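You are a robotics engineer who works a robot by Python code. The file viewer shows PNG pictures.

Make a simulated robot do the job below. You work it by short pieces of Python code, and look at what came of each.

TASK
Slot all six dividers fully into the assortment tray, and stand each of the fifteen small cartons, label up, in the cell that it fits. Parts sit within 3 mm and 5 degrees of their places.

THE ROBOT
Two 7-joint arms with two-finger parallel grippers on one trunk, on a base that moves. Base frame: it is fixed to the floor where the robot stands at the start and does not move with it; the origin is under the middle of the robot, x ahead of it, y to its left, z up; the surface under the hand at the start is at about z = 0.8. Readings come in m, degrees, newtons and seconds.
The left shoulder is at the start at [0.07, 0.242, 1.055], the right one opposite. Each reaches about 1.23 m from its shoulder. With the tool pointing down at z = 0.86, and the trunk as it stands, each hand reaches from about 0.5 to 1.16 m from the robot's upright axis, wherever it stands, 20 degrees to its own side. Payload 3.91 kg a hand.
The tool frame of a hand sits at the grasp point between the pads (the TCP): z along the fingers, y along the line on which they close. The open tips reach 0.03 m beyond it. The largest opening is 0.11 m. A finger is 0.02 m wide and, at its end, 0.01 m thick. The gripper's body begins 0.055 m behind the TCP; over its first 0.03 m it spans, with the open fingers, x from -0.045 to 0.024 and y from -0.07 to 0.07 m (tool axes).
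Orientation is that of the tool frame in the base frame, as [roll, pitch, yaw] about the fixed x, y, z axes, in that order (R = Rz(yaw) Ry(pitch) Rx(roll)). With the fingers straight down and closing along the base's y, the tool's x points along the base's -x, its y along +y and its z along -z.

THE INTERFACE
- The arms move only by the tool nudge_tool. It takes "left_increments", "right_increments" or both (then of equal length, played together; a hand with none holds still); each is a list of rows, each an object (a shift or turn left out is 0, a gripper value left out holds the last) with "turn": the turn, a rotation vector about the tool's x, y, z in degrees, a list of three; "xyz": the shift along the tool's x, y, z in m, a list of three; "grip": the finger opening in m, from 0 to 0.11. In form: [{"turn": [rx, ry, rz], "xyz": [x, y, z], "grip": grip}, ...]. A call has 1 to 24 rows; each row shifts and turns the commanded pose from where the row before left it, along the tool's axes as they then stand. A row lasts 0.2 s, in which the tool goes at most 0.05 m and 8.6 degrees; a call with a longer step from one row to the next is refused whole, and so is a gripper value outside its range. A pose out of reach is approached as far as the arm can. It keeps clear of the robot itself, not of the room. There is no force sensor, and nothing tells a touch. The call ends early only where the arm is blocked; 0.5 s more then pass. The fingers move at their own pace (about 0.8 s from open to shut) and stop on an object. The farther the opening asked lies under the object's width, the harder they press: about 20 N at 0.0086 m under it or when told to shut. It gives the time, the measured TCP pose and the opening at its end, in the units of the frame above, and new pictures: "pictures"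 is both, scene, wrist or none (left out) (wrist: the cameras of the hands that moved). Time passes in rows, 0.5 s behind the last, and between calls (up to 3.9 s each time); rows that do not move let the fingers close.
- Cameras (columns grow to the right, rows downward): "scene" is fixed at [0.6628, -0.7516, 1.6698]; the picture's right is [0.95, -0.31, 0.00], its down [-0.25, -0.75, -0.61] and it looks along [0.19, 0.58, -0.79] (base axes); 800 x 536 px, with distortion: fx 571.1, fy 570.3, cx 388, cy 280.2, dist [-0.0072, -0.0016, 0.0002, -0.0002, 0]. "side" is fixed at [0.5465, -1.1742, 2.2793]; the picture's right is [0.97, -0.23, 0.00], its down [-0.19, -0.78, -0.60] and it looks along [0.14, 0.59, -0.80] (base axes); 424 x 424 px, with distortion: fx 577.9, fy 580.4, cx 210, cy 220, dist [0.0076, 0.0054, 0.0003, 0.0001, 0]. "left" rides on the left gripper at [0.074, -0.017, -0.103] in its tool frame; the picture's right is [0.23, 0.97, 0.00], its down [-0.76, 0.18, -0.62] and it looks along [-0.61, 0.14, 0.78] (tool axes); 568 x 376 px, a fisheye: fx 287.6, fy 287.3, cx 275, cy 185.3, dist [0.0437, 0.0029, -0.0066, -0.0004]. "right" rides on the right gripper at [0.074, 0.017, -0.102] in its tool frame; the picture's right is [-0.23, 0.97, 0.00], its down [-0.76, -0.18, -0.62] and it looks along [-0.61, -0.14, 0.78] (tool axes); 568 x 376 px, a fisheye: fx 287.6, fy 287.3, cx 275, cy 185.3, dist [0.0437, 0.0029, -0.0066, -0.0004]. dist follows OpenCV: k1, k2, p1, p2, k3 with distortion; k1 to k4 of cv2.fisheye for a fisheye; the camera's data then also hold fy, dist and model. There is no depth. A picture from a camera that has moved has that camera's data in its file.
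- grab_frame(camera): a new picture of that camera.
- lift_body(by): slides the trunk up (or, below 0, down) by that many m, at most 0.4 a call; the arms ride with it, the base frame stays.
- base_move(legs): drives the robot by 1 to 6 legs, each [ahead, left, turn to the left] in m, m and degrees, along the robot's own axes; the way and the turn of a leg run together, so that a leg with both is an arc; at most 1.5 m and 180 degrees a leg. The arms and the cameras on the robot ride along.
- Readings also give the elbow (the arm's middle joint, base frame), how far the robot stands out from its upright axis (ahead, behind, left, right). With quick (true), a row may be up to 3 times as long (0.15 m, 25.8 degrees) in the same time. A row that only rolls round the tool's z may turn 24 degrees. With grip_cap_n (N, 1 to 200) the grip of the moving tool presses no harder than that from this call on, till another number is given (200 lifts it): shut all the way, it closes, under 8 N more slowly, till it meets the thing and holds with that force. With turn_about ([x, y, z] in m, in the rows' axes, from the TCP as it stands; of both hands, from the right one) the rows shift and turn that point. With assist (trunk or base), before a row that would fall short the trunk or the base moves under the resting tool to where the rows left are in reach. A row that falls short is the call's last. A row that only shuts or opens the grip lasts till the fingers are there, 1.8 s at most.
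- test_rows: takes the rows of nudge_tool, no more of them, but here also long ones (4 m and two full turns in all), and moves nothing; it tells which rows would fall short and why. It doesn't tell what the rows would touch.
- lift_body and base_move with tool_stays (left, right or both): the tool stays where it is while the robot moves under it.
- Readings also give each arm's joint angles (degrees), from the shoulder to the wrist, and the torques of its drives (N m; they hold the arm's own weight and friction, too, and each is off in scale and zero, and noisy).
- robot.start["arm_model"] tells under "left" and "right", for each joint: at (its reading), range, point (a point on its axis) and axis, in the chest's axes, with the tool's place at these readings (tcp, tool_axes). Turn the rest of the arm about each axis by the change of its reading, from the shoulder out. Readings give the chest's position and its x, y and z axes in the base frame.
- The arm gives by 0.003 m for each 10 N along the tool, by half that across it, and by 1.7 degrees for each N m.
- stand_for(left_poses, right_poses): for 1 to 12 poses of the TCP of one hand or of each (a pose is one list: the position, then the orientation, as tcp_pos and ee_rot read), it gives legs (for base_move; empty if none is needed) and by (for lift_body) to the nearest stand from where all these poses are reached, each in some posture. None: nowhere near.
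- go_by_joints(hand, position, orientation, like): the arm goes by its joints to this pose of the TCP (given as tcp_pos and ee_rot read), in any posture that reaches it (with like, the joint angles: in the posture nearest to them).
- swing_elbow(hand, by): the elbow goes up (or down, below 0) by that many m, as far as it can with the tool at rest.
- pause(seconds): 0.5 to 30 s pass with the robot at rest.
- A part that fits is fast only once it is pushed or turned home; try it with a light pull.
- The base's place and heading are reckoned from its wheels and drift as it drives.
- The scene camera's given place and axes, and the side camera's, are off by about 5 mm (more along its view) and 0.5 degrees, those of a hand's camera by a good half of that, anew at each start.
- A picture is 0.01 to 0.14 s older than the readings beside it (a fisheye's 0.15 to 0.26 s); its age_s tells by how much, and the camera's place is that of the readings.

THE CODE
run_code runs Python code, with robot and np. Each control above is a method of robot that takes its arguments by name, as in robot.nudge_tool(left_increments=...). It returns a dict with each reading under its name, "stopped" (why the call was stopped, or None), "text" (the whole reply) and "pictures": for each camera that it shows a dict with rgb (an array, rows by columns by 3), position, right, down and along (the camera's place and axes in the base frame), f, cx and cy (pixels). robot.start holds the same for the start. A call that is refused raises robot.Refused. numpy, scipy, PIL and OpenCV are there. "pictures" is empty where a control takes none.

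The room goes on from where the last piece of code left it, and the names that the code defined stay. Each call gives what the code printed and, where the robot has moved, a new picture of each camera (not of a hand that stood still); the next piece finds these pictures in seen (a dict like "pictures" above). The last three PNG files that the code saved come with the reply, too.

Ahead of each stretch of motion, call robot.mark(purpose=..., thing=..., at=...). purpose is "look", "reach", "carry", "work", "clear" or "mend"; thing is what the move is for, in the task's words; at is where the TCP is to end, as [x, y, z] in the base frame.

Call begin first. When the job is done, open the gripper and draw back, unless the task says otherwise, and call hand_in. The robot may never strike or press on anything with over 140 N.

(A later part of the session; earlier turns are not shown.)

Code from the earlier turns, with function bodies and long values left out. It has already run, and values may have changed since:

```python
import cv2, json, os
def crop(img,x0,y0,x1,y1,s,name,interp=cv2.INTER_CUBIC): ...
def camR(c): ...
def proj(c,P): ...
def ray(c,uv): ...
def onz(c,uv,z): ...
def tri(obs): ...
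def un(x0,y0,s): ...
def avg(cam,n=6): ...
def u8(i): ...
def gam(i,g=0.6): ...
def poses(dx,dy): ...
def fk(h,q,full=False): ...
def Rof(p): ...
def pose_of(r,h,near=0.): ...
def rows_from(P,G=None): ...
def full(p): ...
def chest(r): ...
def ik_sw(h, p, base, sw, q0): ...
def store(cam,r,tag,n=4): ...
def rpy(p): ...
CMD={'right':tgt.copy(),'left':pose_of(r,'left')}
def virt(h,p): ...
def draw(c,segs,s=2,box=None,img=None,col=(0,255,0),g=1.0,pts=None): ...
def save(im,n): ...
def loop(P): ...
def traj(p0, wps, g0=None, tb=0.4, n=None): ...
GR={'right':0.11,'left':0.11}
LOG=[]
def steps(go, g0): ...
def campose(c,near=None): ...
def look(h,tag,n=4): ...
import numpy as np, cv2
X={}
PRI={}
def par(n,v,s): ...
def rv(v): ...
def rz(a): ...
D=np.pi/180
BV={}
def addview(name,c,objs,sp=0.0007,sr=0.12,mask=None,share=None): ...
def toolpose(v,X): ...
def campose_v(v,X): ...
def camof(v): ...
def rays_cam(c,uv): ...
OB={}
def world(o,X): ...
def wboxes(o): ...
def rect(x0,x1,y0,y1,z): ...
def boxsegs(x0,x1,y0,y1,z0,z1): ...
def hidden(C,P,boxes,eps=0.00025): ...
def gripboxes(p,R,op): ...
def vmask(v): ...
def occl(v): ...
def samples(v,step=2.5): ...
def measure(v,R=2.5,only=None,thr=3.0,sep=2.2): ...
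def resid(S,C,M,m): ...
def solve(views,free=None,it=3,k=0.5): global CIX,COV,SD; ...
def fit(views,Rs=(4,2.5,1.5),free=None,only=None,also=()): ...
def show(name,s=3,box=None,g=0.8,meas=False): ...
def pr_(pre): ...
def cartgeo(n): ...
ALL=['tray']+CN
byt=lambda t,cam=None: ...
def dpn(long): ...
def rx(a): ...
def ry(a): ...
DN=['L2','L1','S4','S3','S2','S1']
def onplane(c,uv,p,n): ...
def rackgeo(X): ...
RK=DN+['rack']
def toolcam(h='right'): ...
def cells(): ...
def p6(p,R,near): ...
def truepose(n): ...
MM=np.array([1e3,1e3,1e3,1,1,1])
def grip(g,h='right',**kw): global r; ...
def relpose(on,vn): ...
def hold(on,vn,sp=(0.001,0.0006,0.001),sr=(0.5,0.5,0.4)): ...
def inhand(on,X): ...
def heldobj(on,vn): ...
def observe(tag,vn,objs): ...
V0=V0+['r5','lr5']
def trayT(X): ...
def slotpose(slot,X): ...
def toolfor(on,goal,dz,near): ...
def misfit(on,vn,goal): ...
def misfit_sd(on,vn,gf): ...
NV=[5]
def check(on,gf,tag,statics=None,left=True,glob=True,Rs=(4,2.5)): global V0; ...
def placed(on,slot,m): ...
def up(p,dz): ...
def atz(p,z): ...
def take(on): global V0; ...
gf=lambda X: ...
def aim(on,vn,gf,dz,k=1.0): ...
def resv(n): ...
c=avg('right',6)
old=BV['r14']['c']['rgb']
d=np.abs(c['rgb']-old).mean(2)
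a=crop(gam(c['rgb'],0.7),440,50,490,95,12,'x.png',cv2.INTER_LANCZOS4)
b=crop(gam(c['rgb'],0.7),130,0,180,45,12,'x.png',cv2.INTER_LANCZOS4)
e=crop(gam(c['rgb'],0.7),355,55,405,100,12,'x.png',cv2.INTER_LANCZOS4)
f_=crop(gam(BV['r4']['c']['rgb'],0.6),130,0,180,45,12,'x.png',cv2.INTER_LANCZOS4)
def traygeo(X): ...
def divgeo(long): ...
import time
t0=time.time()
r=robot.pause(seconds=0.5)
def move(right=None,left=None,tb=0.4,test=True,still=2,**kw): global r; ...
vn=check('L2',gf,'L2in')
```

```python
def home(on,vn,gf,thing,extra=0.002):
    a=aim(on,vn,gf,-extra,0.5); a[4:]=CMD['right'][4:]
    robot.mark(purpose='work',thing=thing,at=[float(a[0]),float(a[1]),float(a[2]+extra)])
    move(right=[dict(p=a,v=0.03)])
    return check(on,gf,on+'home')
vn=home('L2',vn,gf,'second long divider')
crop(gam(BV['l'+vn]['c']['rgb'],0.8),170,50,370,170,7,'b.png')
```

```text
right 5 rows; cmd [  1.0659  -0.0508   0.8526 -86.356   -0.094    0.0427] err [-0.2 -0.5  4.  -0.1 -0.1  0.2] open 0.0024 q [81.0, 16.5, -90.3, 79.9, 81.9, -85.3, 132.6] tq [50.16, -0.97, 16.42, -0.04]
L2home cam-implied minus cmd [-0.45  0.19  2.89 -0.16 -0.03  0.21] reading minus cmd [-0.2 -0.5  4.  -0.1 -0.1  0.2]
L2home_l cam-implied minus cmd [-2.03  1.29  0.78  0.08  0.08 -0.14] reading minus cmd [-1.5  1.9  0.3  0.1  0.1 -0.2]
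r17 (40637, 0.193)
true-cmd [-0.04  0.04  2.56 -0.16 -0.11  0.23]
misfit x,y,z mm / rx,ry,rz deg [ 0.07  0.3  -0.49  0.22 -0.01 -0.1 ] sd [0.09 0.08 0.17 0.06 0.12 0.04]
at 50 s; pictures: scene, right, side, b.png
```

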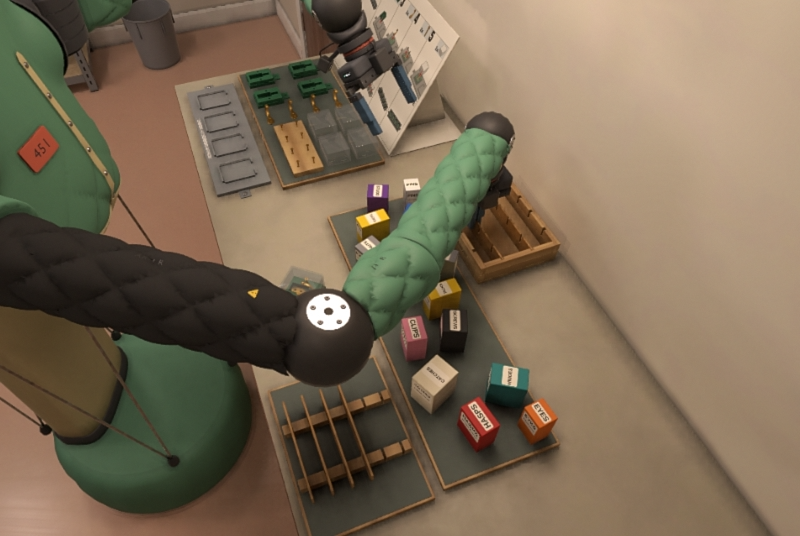

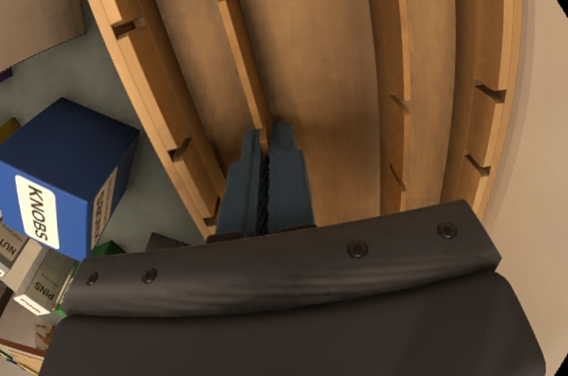

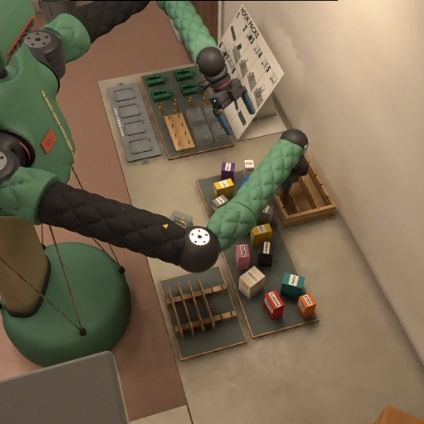

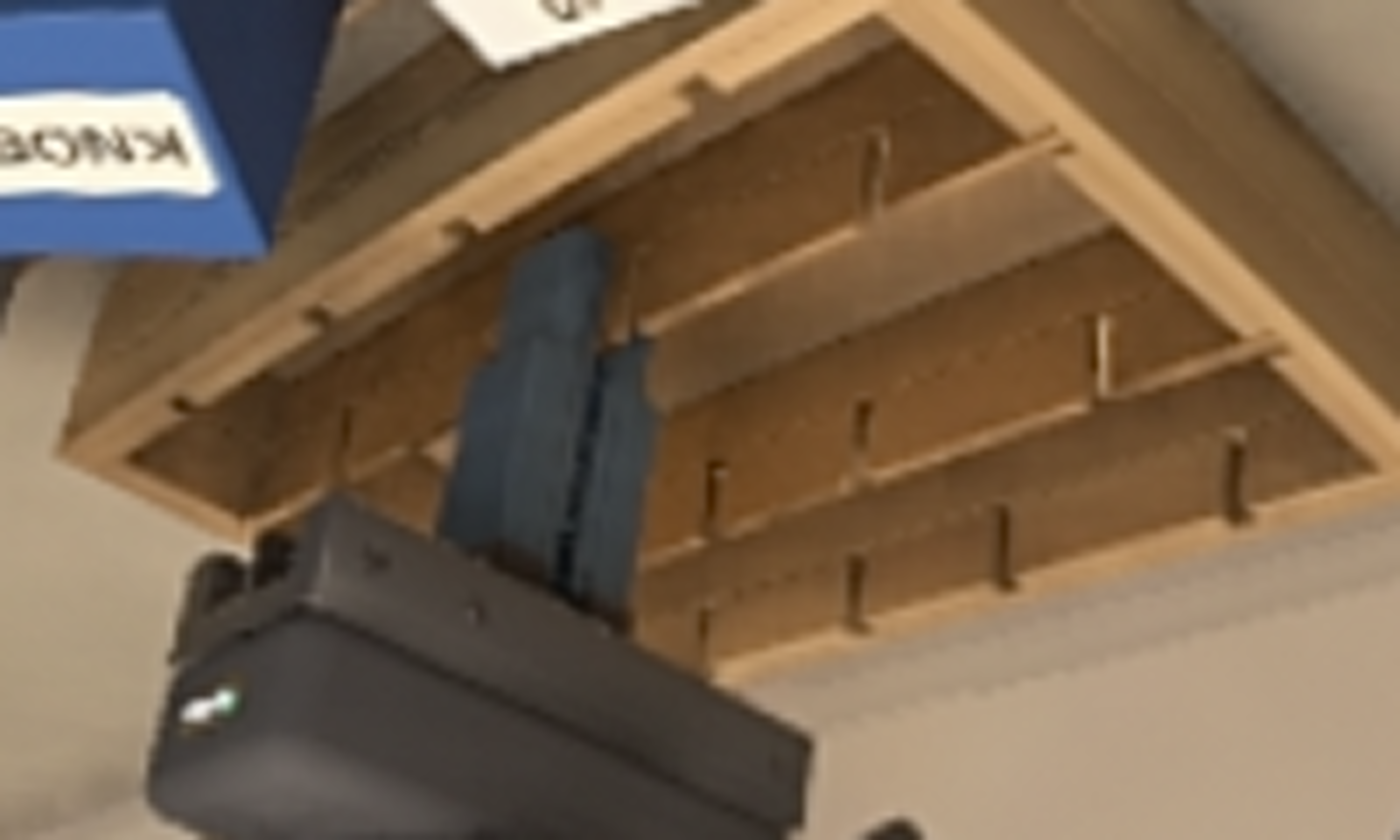

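```python
placed('L2','u1',misfit('L2',vn,gf(X))*[1,1,0,1,1,1])
for n in['lr7','lr8','lr9','lr14','r14','r8','lr16']: V0.remove(n)
def to_divider(on,thing,prev):
    robot.mark(purpose='clear',thing=prev,at=[float(CMD['right'][0]),float(CMD['right'][1]),0.92])
    grip(0.018)
    p=CMD['right'].copy()
    tg=full([X[on+'.x'],X[on+'.y'],X['D.z']+0.008,X[on+'.yaw']/D])
    robot.mark(purpose='reach',thing=thing,at=[float(v) for v in tg[:3]])
    g=tg-np.array([0.0001,0,0,0,0,0])
    a=atz(p,0.94)+[-0.03,-0.03,0,0,0,0]; b=atz(g,0.94)+[0.02,0.02,0,0,0,0]
    move(right=[dict(p=atz(p,0.895),v=0.15),dict(p=a),dict(p=b),dict(p=atz(g,0.90),v=0.15),dict(p=g,v=0.09)])
    vn=check(None,None,'at'+on,statics=ALL+RK,left=False)
    tg=full([X[on+'.x'],X[on+'.y'],X['D.z']+0.008,X[on+'.yaw']/D]); e=truepose(vn)-tg
    print('error in divider axes',rz(X[on+'.yaw']).T@e[:3]*1e3,e[3:])
    return vn,e
vn,e=to_divider('S4','first short divider','second long divider')
save(show(vn,3,(60,0,500,250)),'a.png')
```

```text
grip 0.018 -> 0.0183 None
right 18 rows; cmd [  0.7162  -0.403    0.8612 -86.7553   0.       0.    ] err [ 0.3 -1.4  0.6  0.4 -0.1  0.2] open 0.0183 q [76.9, 69.5, -90.1, 120.8, 79.5, -81.5, 120.9] tq [29.64, 6.14, 19.33, 1.52]
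atS4 cam-implied minus cmd [-0.49 -1.33 -0.02  0.29 -0.11  0.21] reading minus cmd [ 0.3 -1.4  0.6  0.4 -0.1  0.2]
r18 (34062, 0.194)
true-cmd [-0.81 -2.29  0.98  0.42 -0.23  0.23]
error in divider axes [ 2.5342 -1.1475  1.1113] [ 0.4149 -0.2298  0.2254]
at 56 s; pictures: scene, right, side, a.png
```

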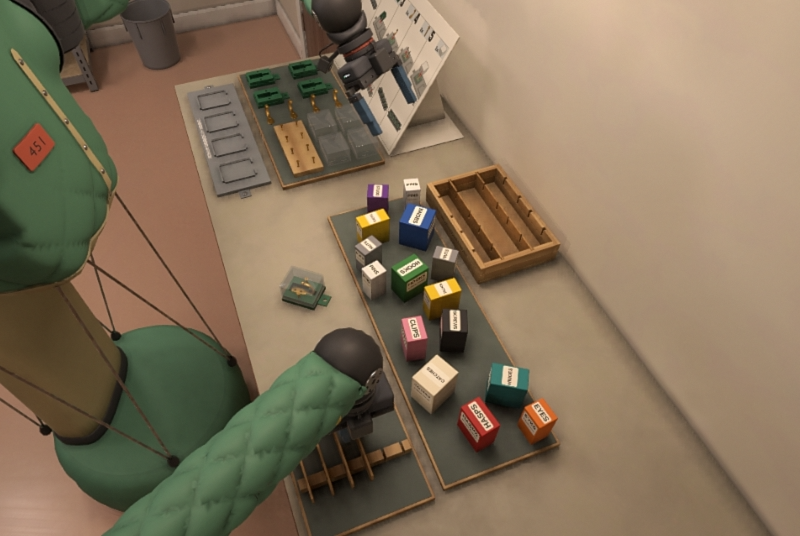

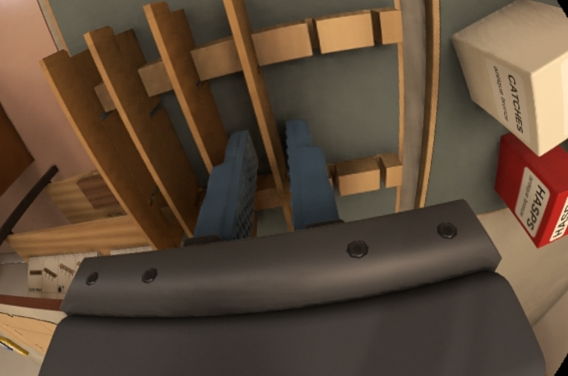

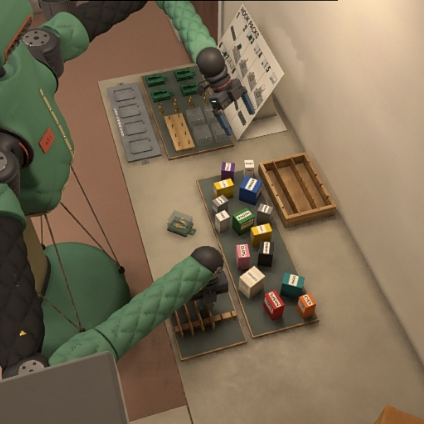

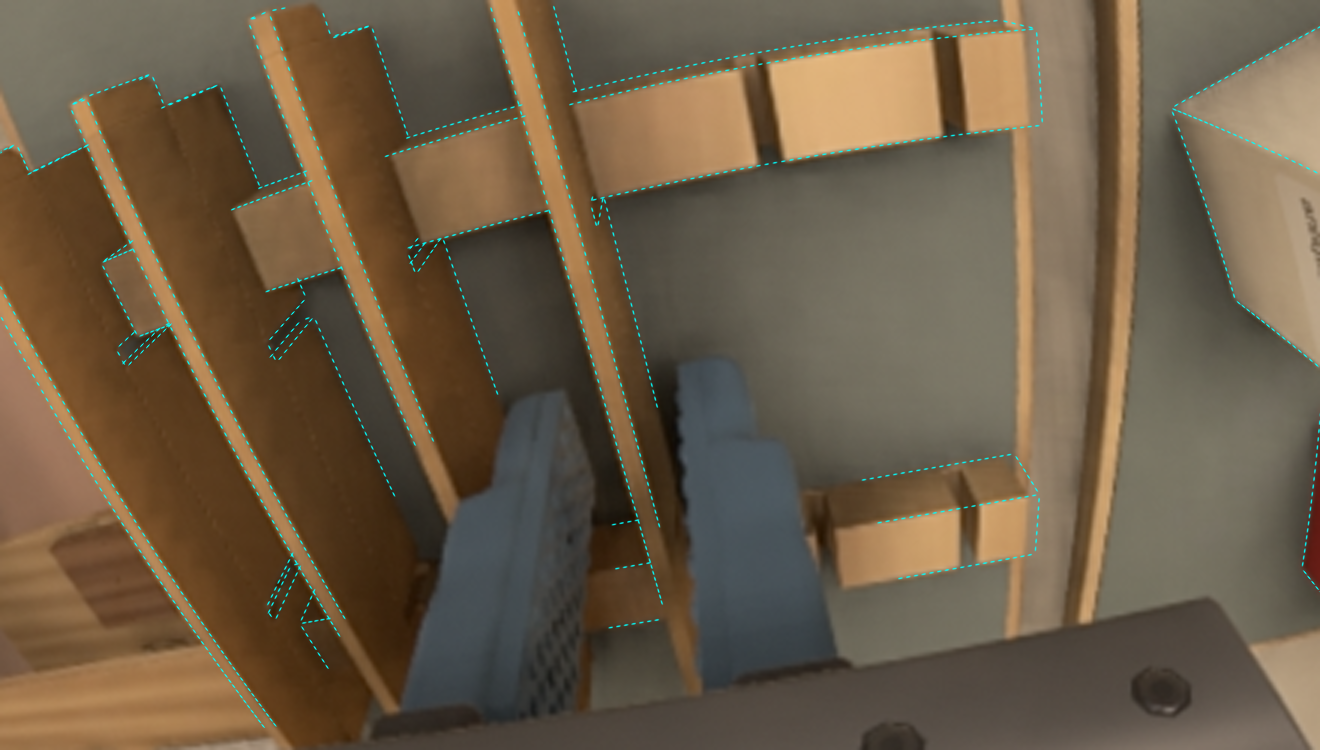

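```python
def take(on,e=None,statics=None):
    global V0,r
    rows=[]
    if e is not None:
        R=Rof(CMD['right']); lat=R[:,1]*(R[:,1]@e[:3])
        if np.linalg.norm(lat)>0.0005:
            q=CMD['right'].copy(); q[:3]-=lat; q[3]-=e[3]; rows=rows_from([CMD['right'],q]); CMD['right']=q
    r=robot.nudge_tool(right_increments=rows+[{'grip':0.0}]); GR['right']=0.0; print('opening',r['right_opening'],r['stopped'])
    if on in RK: RK.remove(on)
    NV[0]+=1; vn='r%d'%NV[0]; c=look('right','grip'+on); addview(vn,c,ALL+RK+[on])
    fit([vn],(3,2),free=lambda n:n.split('.')[0]==vn)
    hold(on,vn,sp=(0.0005,0.0006,0.0006)); BV[vn]['objs']=ALL+RK+[heldobj(on,vn)]
    print(fit([vn],(2,1.5),also=V0)); V0=V0+[vn]; pr_('H'+on)
    return vn
def carry_short(on,gf,thing):
    tg=toolfor(on,gf(X),0.044,3); print(tg)
    g=tg-np.array([0.0004,0,0,0,0,0]); p=CMD['right'].copy()
    robot.mark(purpose='carry',thing=thing,at=[float(tg[0]),float(tg[1]),float(tg[2]-0.044)])
    a=up(p,0.092)+[0.015,0.012,0,0,0,0]; b=atz(g,0.95)+[-0.02,-0.015,0,0,0,0]
    move(right=[dict(p=up(p,0.045),v=0.13),dict(p=a,v=0.2),dict(p=b),dict(p=up(g,0.018),v=0.15),dict(p=g,v=0.06)])
    return check(on,gf,on+'hover')
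vn=take('S4',e)
gf=lambda X:slotpose('v1',X)
vn=carry_short('S4',gf,'first short divider')
save(show('l'+vn,6,(170,40,390,190)),'a.png'); save(show(vn,3,(60,0,500,250)),'b.png')
```

```text
opening 0.0024 None
gripS4 cam-implied minus cmd [-0.77 -0.22  0.75  0.24 -0.18  0.25] reading minus cmd [-0.4 -0.4 -0.4  0.2 -0.2  0.2]
in hand [ 0.66   -0.1203  8.0821] [-179.8105    0.2883  179.9535]
(35337, 0.192)
HS4.0=0.2(0.3) HS4.3=-0.25d HS4.1=0.0(0.2) HS4.4=0.06d HS4.2=0.0(0.6) HS4.5=0.04d
[ 1.1078 -0.1268  0.9013  3.5248 -0.4393  0.2241]
right 19 rows; cmd [ 1.1074 -0.1268  0.9013  3.5248 -0.4393  0.2241] err [ 0.5  1.6  0.8 -0.2 -0.1  0.1] open 0.0024 q [84.2, 18.4, -89.3, 73.7, 84.3, -87.4, 34.5] tq [55.09, -0.5, 19.37, 0.54]
S4hover cam-implied minus cmd [ 0.73  0.37  0.94 -0.17 -0.01 -0.04] reading minus cmd [ 0.5  1.6  0.8 -0.2 -0.1  0.1]
S4hover_l cam-implied minus cmd [-1.13  2.47  1.74 -0.01  0.25 -0.15] reading minus cmd [-1.   3.1  0.6  0.   0.2 -0.1]
r20 (37887, 0.193)
true-cmd [ 0.33  0.68 -0.01 -0.31 -0.15 -0.08]
misfit x,y,z mm / rx,ry,rz deg [ 0.52  0.85 44.87 -0.51 -0.15 -0.38] sd [0.17 0.12 0.2  0.12 0.18 0.1 ]
at 62 s; pictures: scene, right, side, a.png, b.png
```

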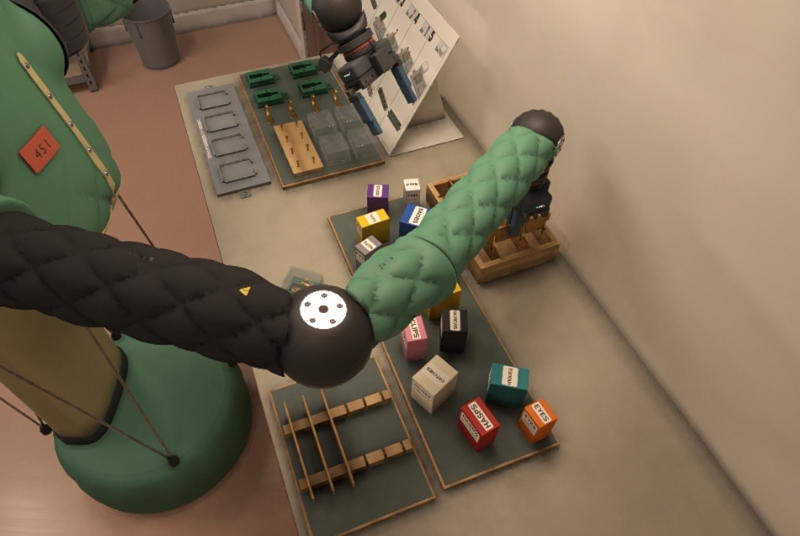

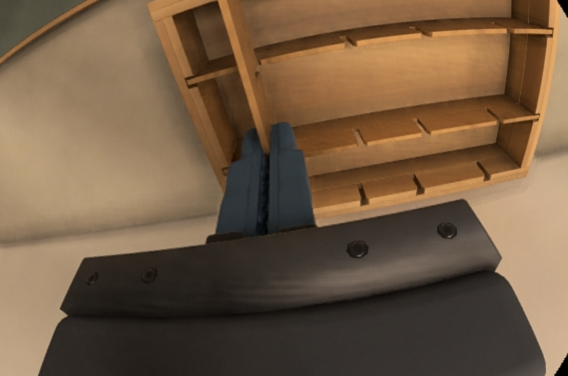

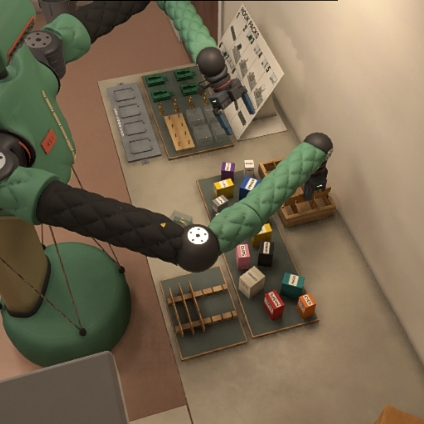

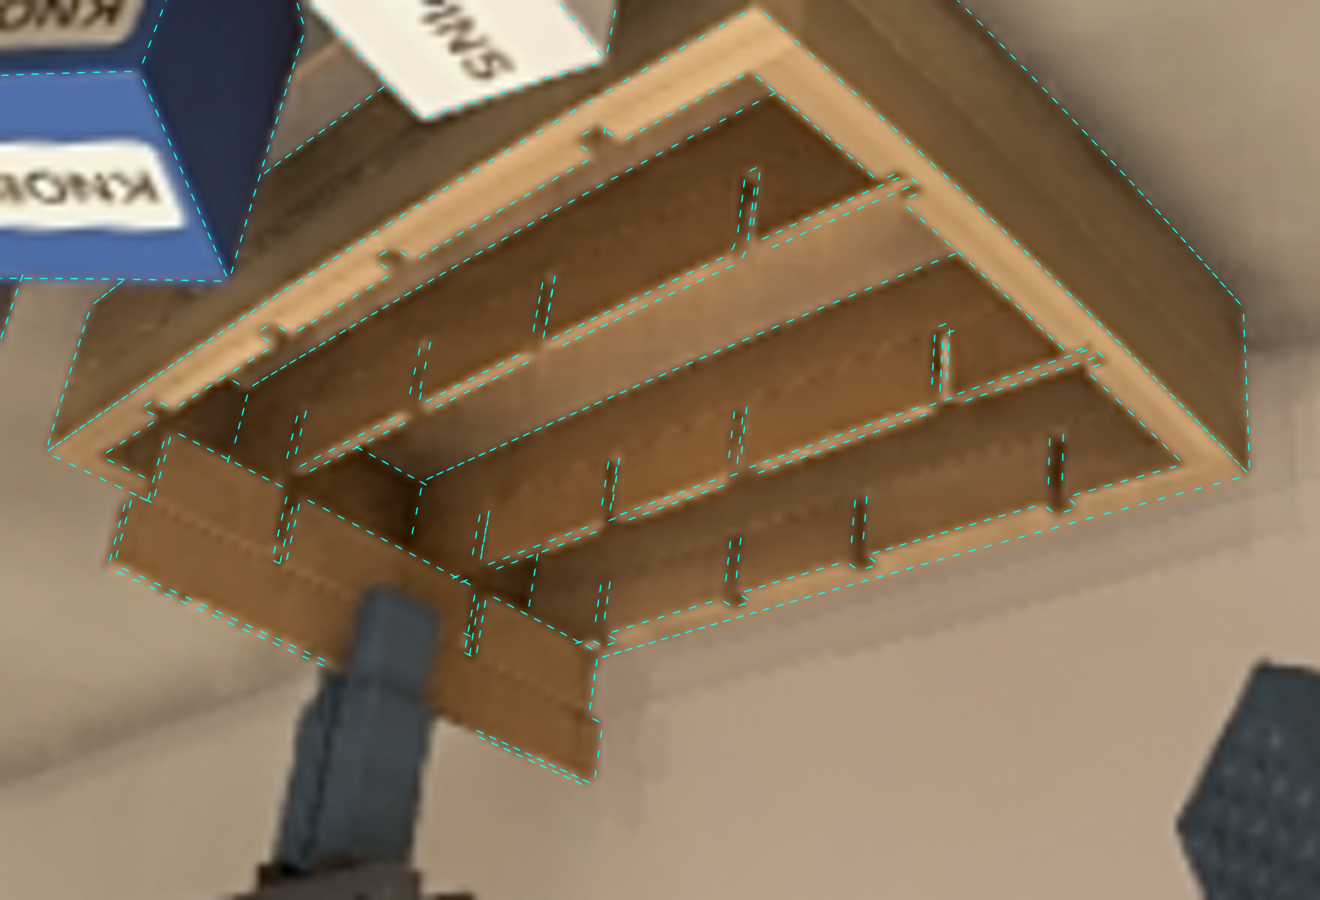

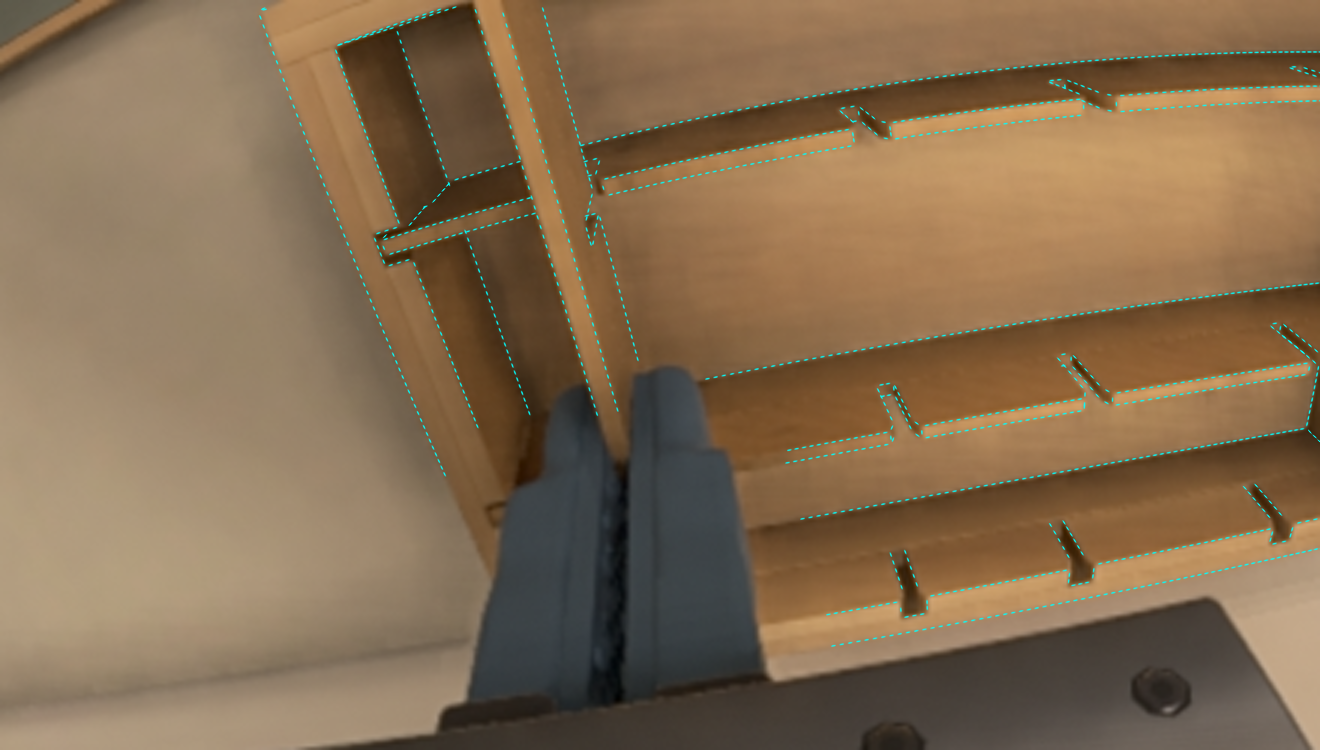

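```python
pr_('L1p');pr_('L2p');pr_('T.u');pr_('T.v');pr_('HS4')
def crossgoal(slot):
    def gf(X):
        p,R=slotpose(slot,X); v=X['T.'+slot]
        du=-np.mean([X[n+'.1']+v*X[n+'.5'] for n in('L1p','L2p')]); dv=np.mean([X[n+'.0'] for n in('L1p','L2p')])
        return p+R@[np.clip(du*0.8,-0.0003,0.0003),dv*0.5,0],R
    return gf
gf=crossgoal('v1'); print(misfit('S4',vn,gf(X)))
move(right=[dict(p=aim('S4',vn,gf,0.042,0.9),t=0.2),dict(p=aim('S4',vn,gf,0.0235,0.9),v=0.05)])
vn=check('S4',gf,'S4tabs')
crop(gam(BV['r18']['c']['rgb'],0.5),130,80,180,130,12,'b.png',cv2.INTER_LANCZOS4)
save(show(vn,3,(60,0,500,250)),'a.png')
```

```text
L1p.0=0.6(0.0) L1p.1=0.5(0.1) L1p.2=-0.3(0.1) L1p.3=0.02d L1p.4=0.07d L1p.5=-0.08d
L2p.0=0.1(0.1) L2p.1=0.2(0.1) L2p.2=-0.4(0.2) L2p.3=-0.20d L2p.4=0.03d L2p.5=-0.00d
T.u1=-35.9(0.1) T.u2=28.1(0.1)
T.v1=-77.8(0.1) T.v2=-26.0(0.0) T.v3=17.9(0.0) T.v4=77.8(0.1)
HS4.0=-0.3(0.2) HS4.3=0.11d HS4.1=0.2(0.2) HS4.4=-0.01d HS4.2=-0.5(0.4) HS4.5=0.11d
[ 0.8226  0.6669 44.8697 -0.5078 -0.1538 -0.3785]
right 5 rows; cmd [ 1.1067 -0.1275  0.8799  3.8679  0.0178  0.362 ] err [-1.1 -1.3 -0.4 -0.1 -0.1 -0.2] open 0.0024 q [82.7, 18.5, -89.3, 73.5, 83.5, -86.2, 33.8] tq [55.58, -0.32, 19.69, 0.26]
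S4tabs cam-implied minus cmd [-0.65  0.55 -0.52 -0.11 -0.05 -0.18] reading minus cmd [-1.1 -1.3 -0.4 -0.1 -0.1 -0.2]
S4tabs_l cam-implied minus cmd [-1.55  2.47  1.39 -0.01  0.24 -0.12] reading minus cmd [-1.4  3.1  0.2  0.   0.1 -0.1]
r21 (40300, 0.192)
true-cmd [-0.54 -0.04  0.37 -0.2  -0.17 -0.16]
misfit x,y,z mm / rx,ry,rz deg [-0.88 -0.47 23.91 -0.11 -0.04  0.04] sd [0.16 0.1  0.2  0.09 0.17 0.08]
at 63 s; pictures: scene, right, side, b.png, a.png
```

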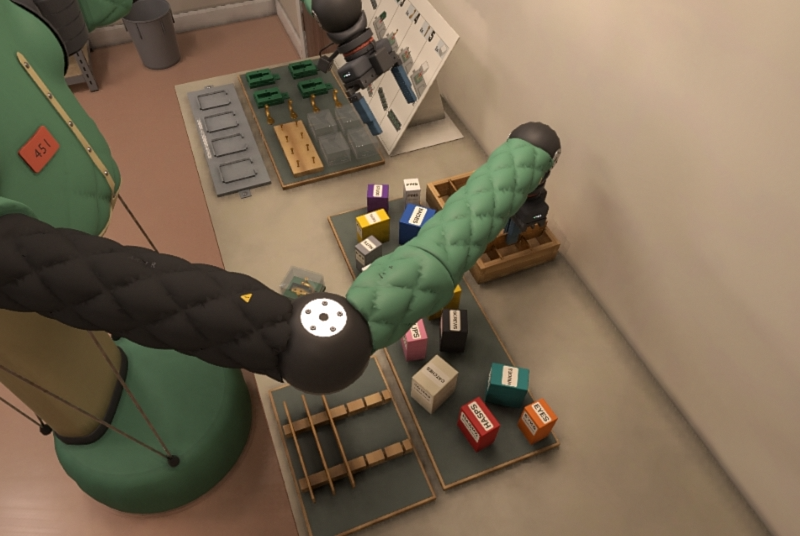

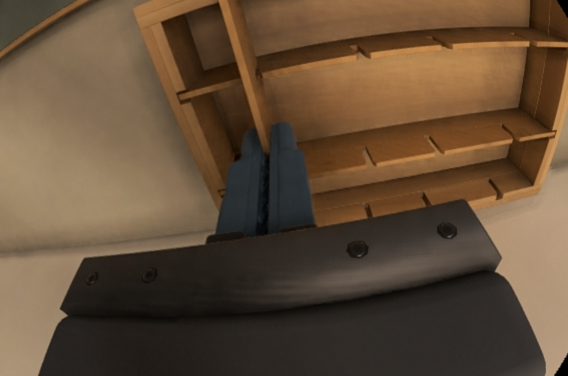

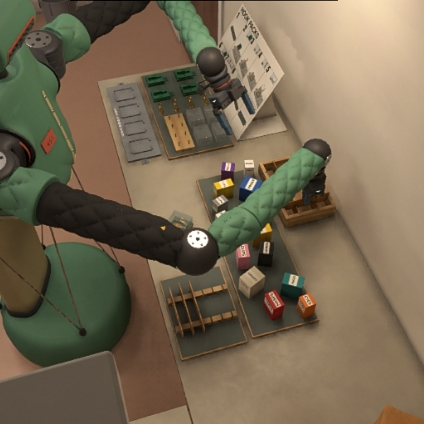

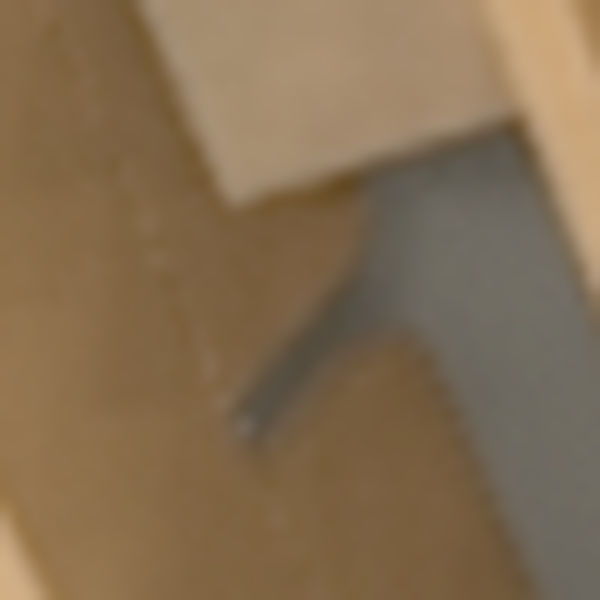

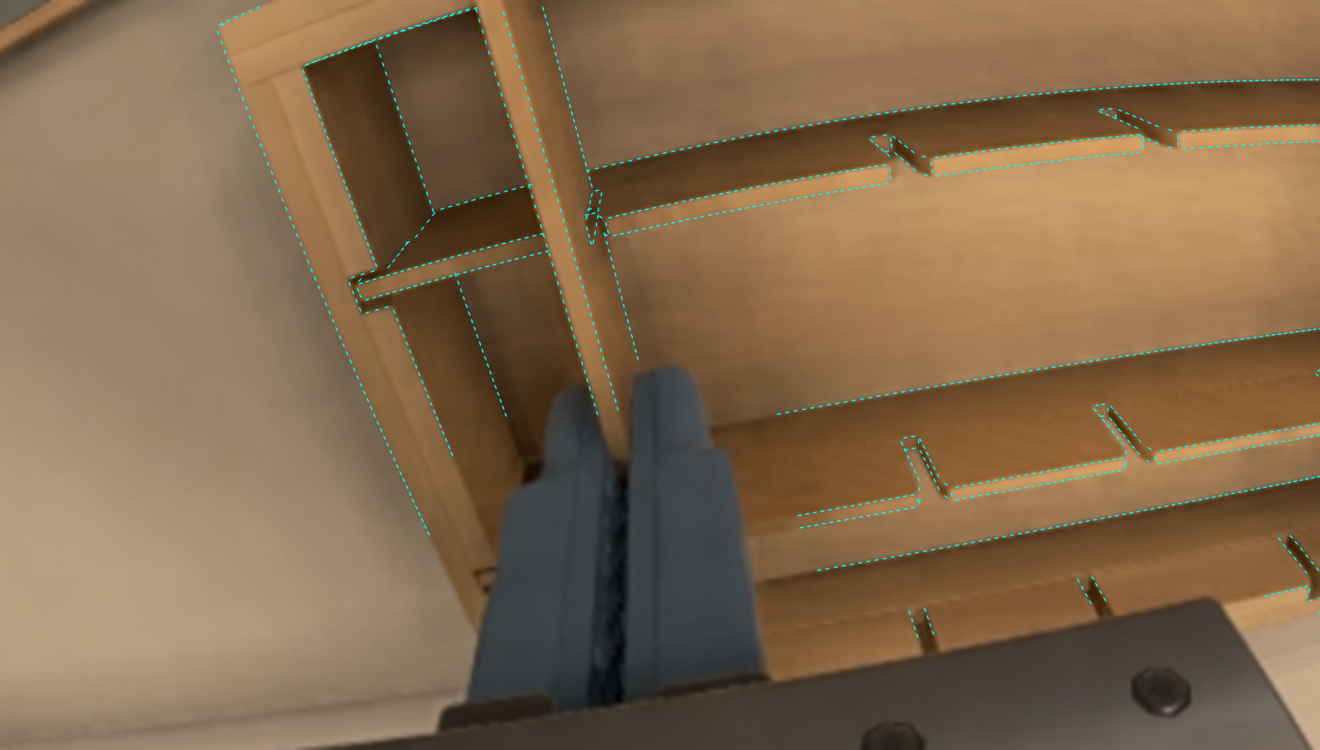

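```python
def aim2(on,vn,gf,dz,k=0.6):
    return toolfor(on,gf(X),dz,CMD['right'][3])-k*(truepose(vn)-BV[vn]['c']['cmd'])
gf0=lambda X:slotpose('v1',X)
a1=aim2('S4',vn,gf,0.0228,0.9); a2=aim2('S4',vn,gf,0.014,0.9)
move(right=[dict(p=a1,t=0.3),dict(p=a2,v=0.025)])
vn=check('S4',gf,'S4in')
save(show(vn,3,(60,0,500,250)),'a.png')
```

```text
right 6 rows; cmd [ 1.1075 -0.127   0.87    3.8087  0.1123  0.3863] err [ 1.8 -0.  -0.5 -0.  -0.2 -0.2] open 0.0024 q [82.1, 18.2, -89.4, 72.8, 83.0, -85.7, 33.5] tq [56.66, -0.29, 19.16, 0.5]
S4in cam-implied minus cmd [-0.18  0.13 -0.35 -0.08 -0.18 -0.19] reading minus cmd [ 1.8 -0.  -0.5 -0.  -0.2 -0.2]
S4in_l cam-implied minus cmd [-1.36  2.47  1.28 -0.    0.23 -0.12] reading minus cmd [-1.3  3.1  0.1  0.   0.1 -0.1]
r22 (42773, 0.192)
true-cmd [ 0.27 -0.37 -0.72 -0.14 -0.24 -0.16]
misfit x,y,z mm / rx,ry,rz deg [ 0.77 -0.4  12.8  -0.19  0.1  -0.04] sd [0.15 0.08 0.19 0.08 0.17 0.07]
at 65 s; pictures: scene, right, side, a.png
```

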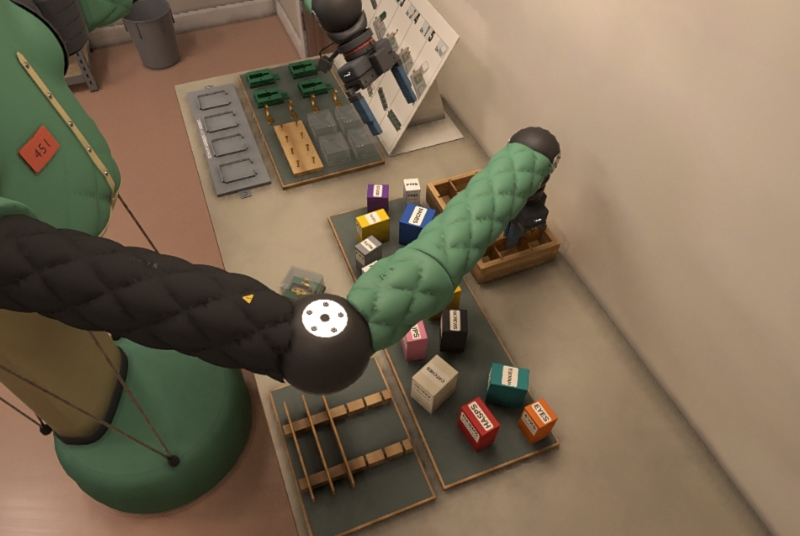

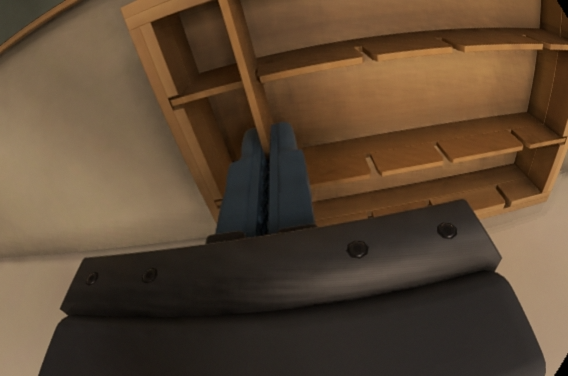

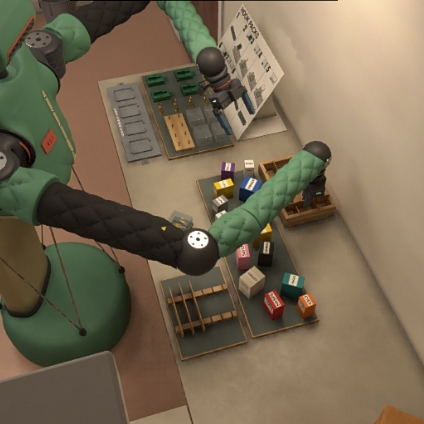

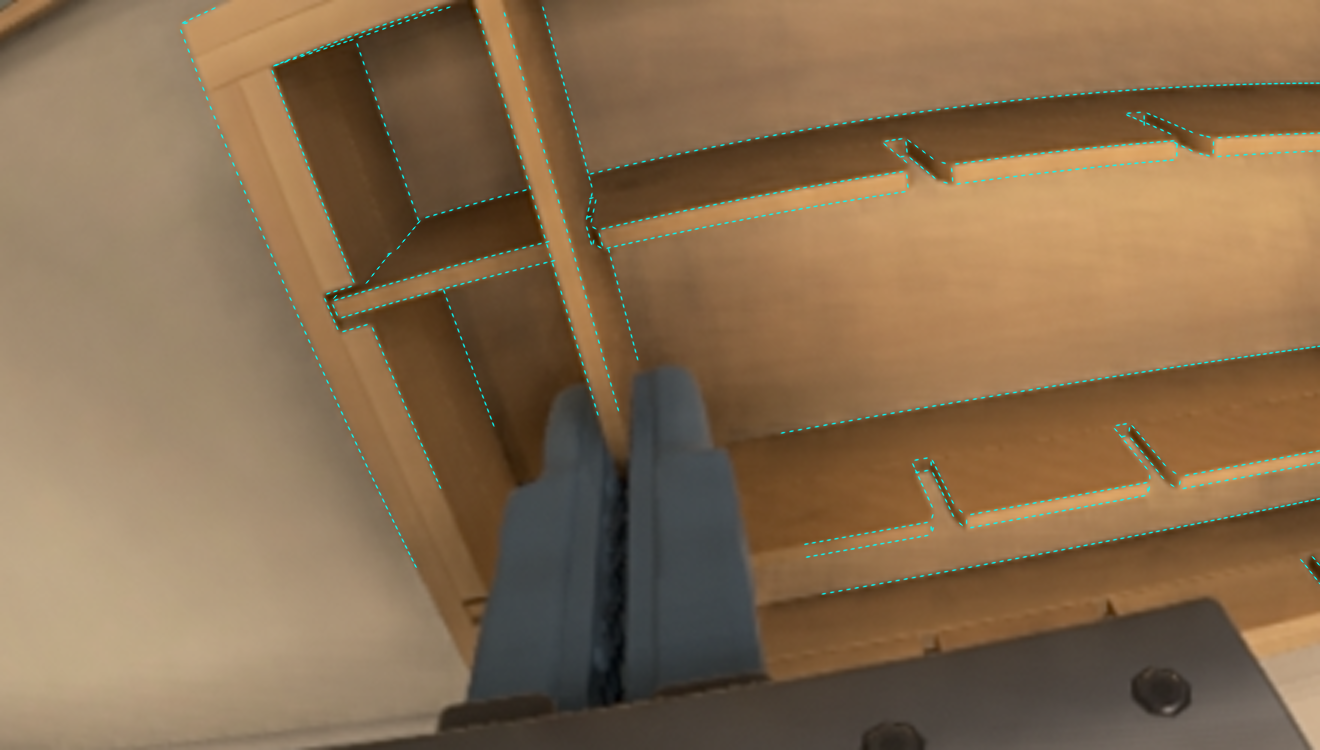

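```python
def home(on,vn,gf,thing,extra=0.002):
    a=aim2(on,vn,gf,-extra,0.3); a[4:]=CMD['right'][4:]; a[:2]=(a[:2]+CMD['right'][:2])/2
    robot.mark(purpose='work',thing=thing,at=[float(a[0]),float(a[1]),float(a[2]+extra)])
    move(right=[dict(p=a,v=0.03)])
    return check(on,gf,on+'home')
vn=home('S4',vn,gf0,'first short divider')
crop(gam(BV['l'+vn]['c']['rgb'],0.8),170,50,370,170,7,'b.png')
```

```text
right 5 rows; cmd [ 1.1073 -0.127   0.8547  3.7485  0.1123  0.3863] err [-0.5 -0.7  2.2  0.1 -0.3 -0.2] open 0.0024 q [81.3, 18.0, -89.6, 72.5, 82.4, -85.2, 33.4] tq [53.82, -1.14, 17.51, 0.88]
S4home cam-implied minus cmd [-0.43  0.46  1.98 -0.01 -0.18 -0.13] reading minus cmd [-0.5 -0.7  2.2  0.1 -0.3 -0.2]
S4home_l cam-implied minus cmd [-1.55  2.47  1.4  -0.01  0.25 -0.13] reading minus cmd [-1.5  3.1  0.3  0.   0.2 -0.1]
r23 (45174, 0.193)
true-cmd [-0.12  0.16  2.09  0.   -0.31 -0.18]
misfit x,y,z mm / rx,ry,rz deg [ 0.05  0.3   0.24 -0.32  0.13  0.04] sd [0.14 0.07 0.17 0.07 0.16 0.06]
at 66 s; pictures: scene, right, side, b.png
```

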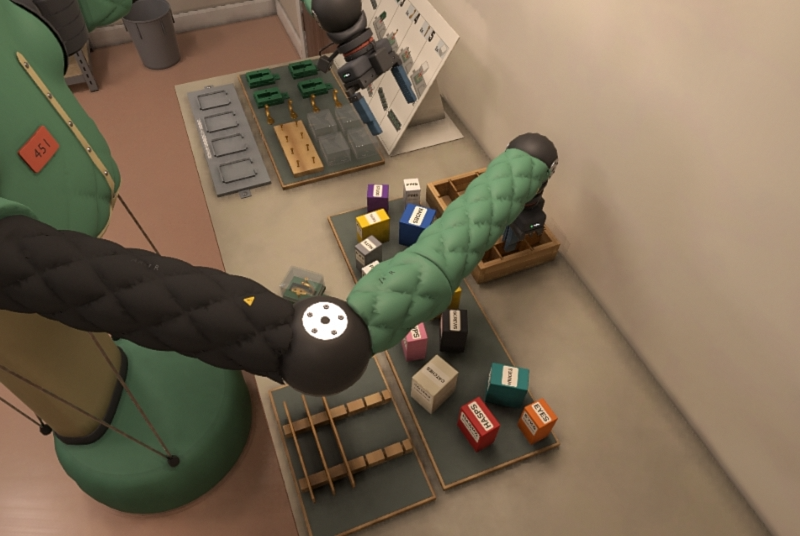

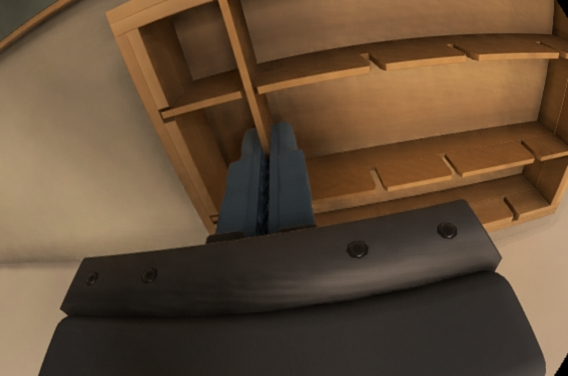

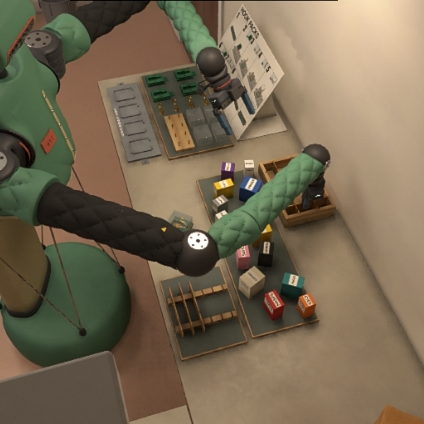

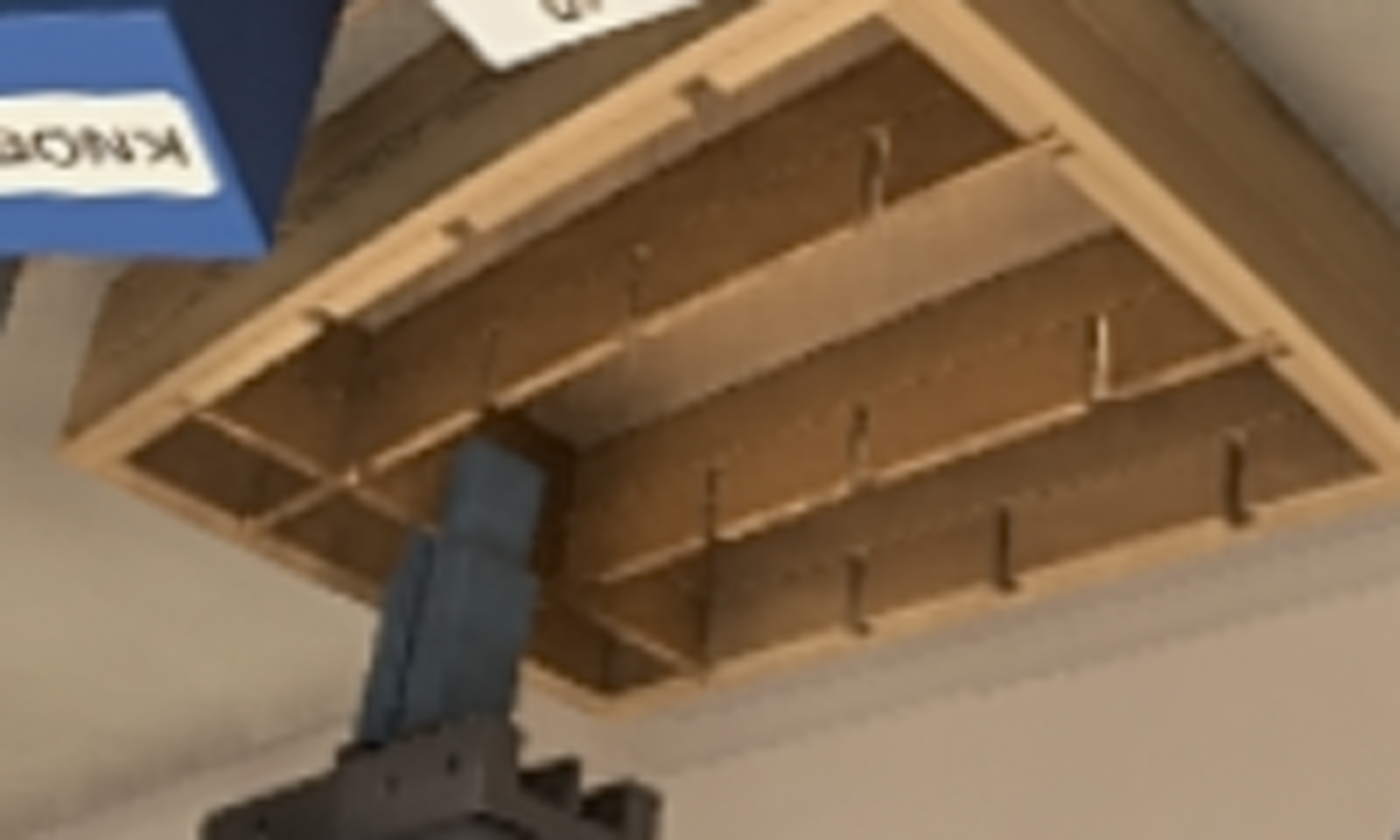

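```python
placed('S4','v1',misfit('S4',vn,gf0(X))*[1,1,0,1,1,1])
for n in['lr21','lr22','r22']: V0.remove(n)
vn,e=to_divider('S3','second short divider','first short divider')
print(r['right_elbow'])
save(show(vn,3,(60,0,500,250)),'a.png')
```

```text
grip 0.018 -> 0.0184 None
right 20 rows; cmd [  0.6864  -0.4044   0.8607 -86.7249   0.       0.    ] err [-0.1 -0.7  1.4  0.1  0.1  0. ] open 0.0184 q [76.1, 72.7, -89.0, 124.3, 79.2, -81.8, 121.2] tq [26.75, 5.93, 18.64, 1.51]
atS3 cam-implied minus cmd [ 0.41 -0.55  0.79  0.16  0.1   0.1 ] reading minus cmd [-0.1 -0.7  1.4  0.1  0.1  0. ]
r24 (42357, 0.194)
true-cmd [ 0.54 -1.06  0.28  0.13 -0.11  0.04]
error in divider axes [1.1464 0.4421 0.272 ] [ 0.1463 -0.1099  0.0426]
[0.2535, -0.6513, 1.1304]
at 73 s; pictures: scene, right, side, a.png
```

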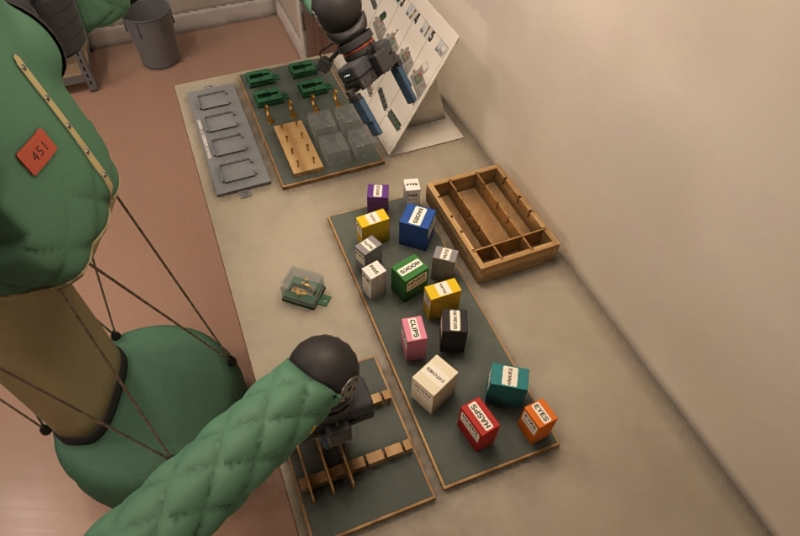

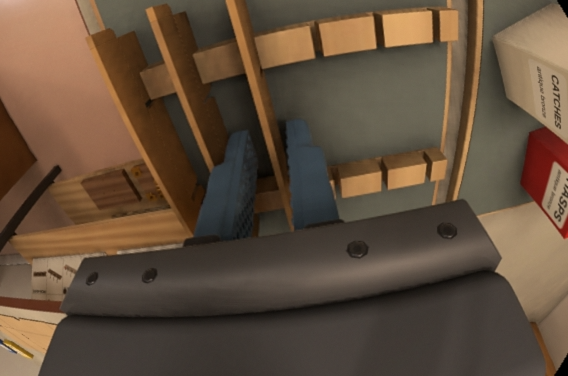

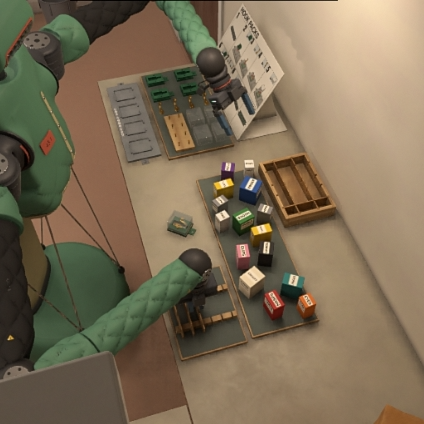

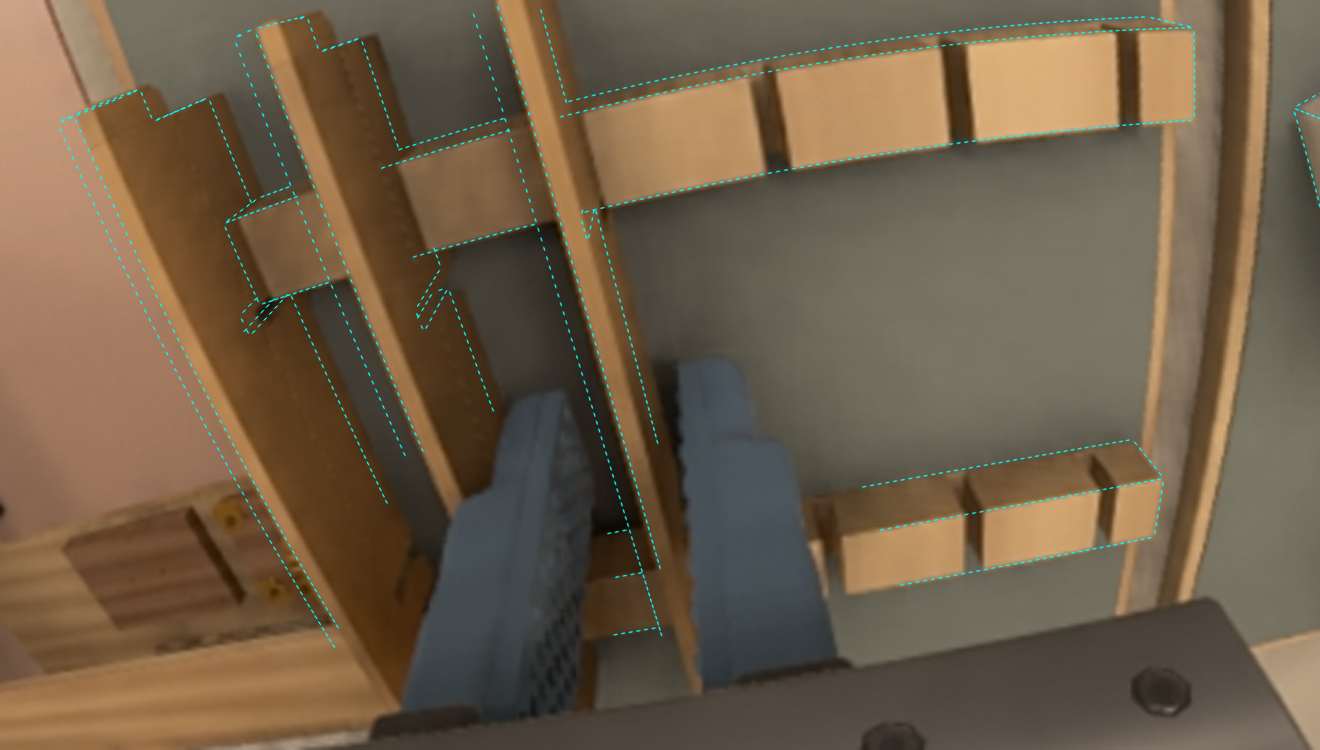

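```python
def score(v):
    return sum(float((m['w']**2*np.exp(-0.5*(m['r']/0.4)**2)).sum()) for m in v['meas'].values())
def multistart(vn,starts,Rs=(3,2,1.5)):
    v=BV[vn]; res=[]
    for s in starts:
        for i in range(6): X[f'{vn}.{i}']=s[i] if i<3 else 0.
        fit([vn],Rs,free=lambda n:n.split('.')[0]==vn); res.append((score(v),[X[f'{vn}.{i}'] for i in range(6)]))
    res.sort(key=lambda t:-t[0])
    for i in range(6): X[f'{vn}.{i}']=res[0][1][i]
    fit([vn],(1.5,),free=lambda n:n.split('.')[0]==vn)
    return [(round(s),np.round(np.array(x[:3])*1e3,1).tolist()) for s,x in res]
V0.remove('r24'); print(solve(V0))
for x in multistart('r24',[(dx*1e-3,0,0) for dx in(-4,-2.5,-1,1,2.5)]): print(x)
print((truepose('r24')-CMD['right'])*MM); pr_('K.')
save(show('r24',2.5,(0,0,568,250)),'a.png')
c=BV['r24']['c']; save(np.vstack([u8(BV['r18']['c']['rgb'][:250]),u8(c['rgb'][:250])]).repeat(2,0).repeat(2,1),'b.png')
```

```text
(41552, 0.192)
(1382, [-2.1, -0.5, -0.0])
(1380, [-2.1, -0.5, -0.0])
(790, [-2.7, -0.5, -0.6])
(732, [0.5, -0.5, -0.8])
(541, [3.0, -0.2, -0.6])
[-1.9882 -1.1511  1.0713  0.3675  0.2707  0.3918]
K.x=714.0 K.y=-402.9 K.z=826.8 K.yaw=3.27d K.l=77.5 K.l2=85.5 K.a=37.1 K.b=52.9 K.h=15.6
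at 73 s; pictures: a.png, b.png
```

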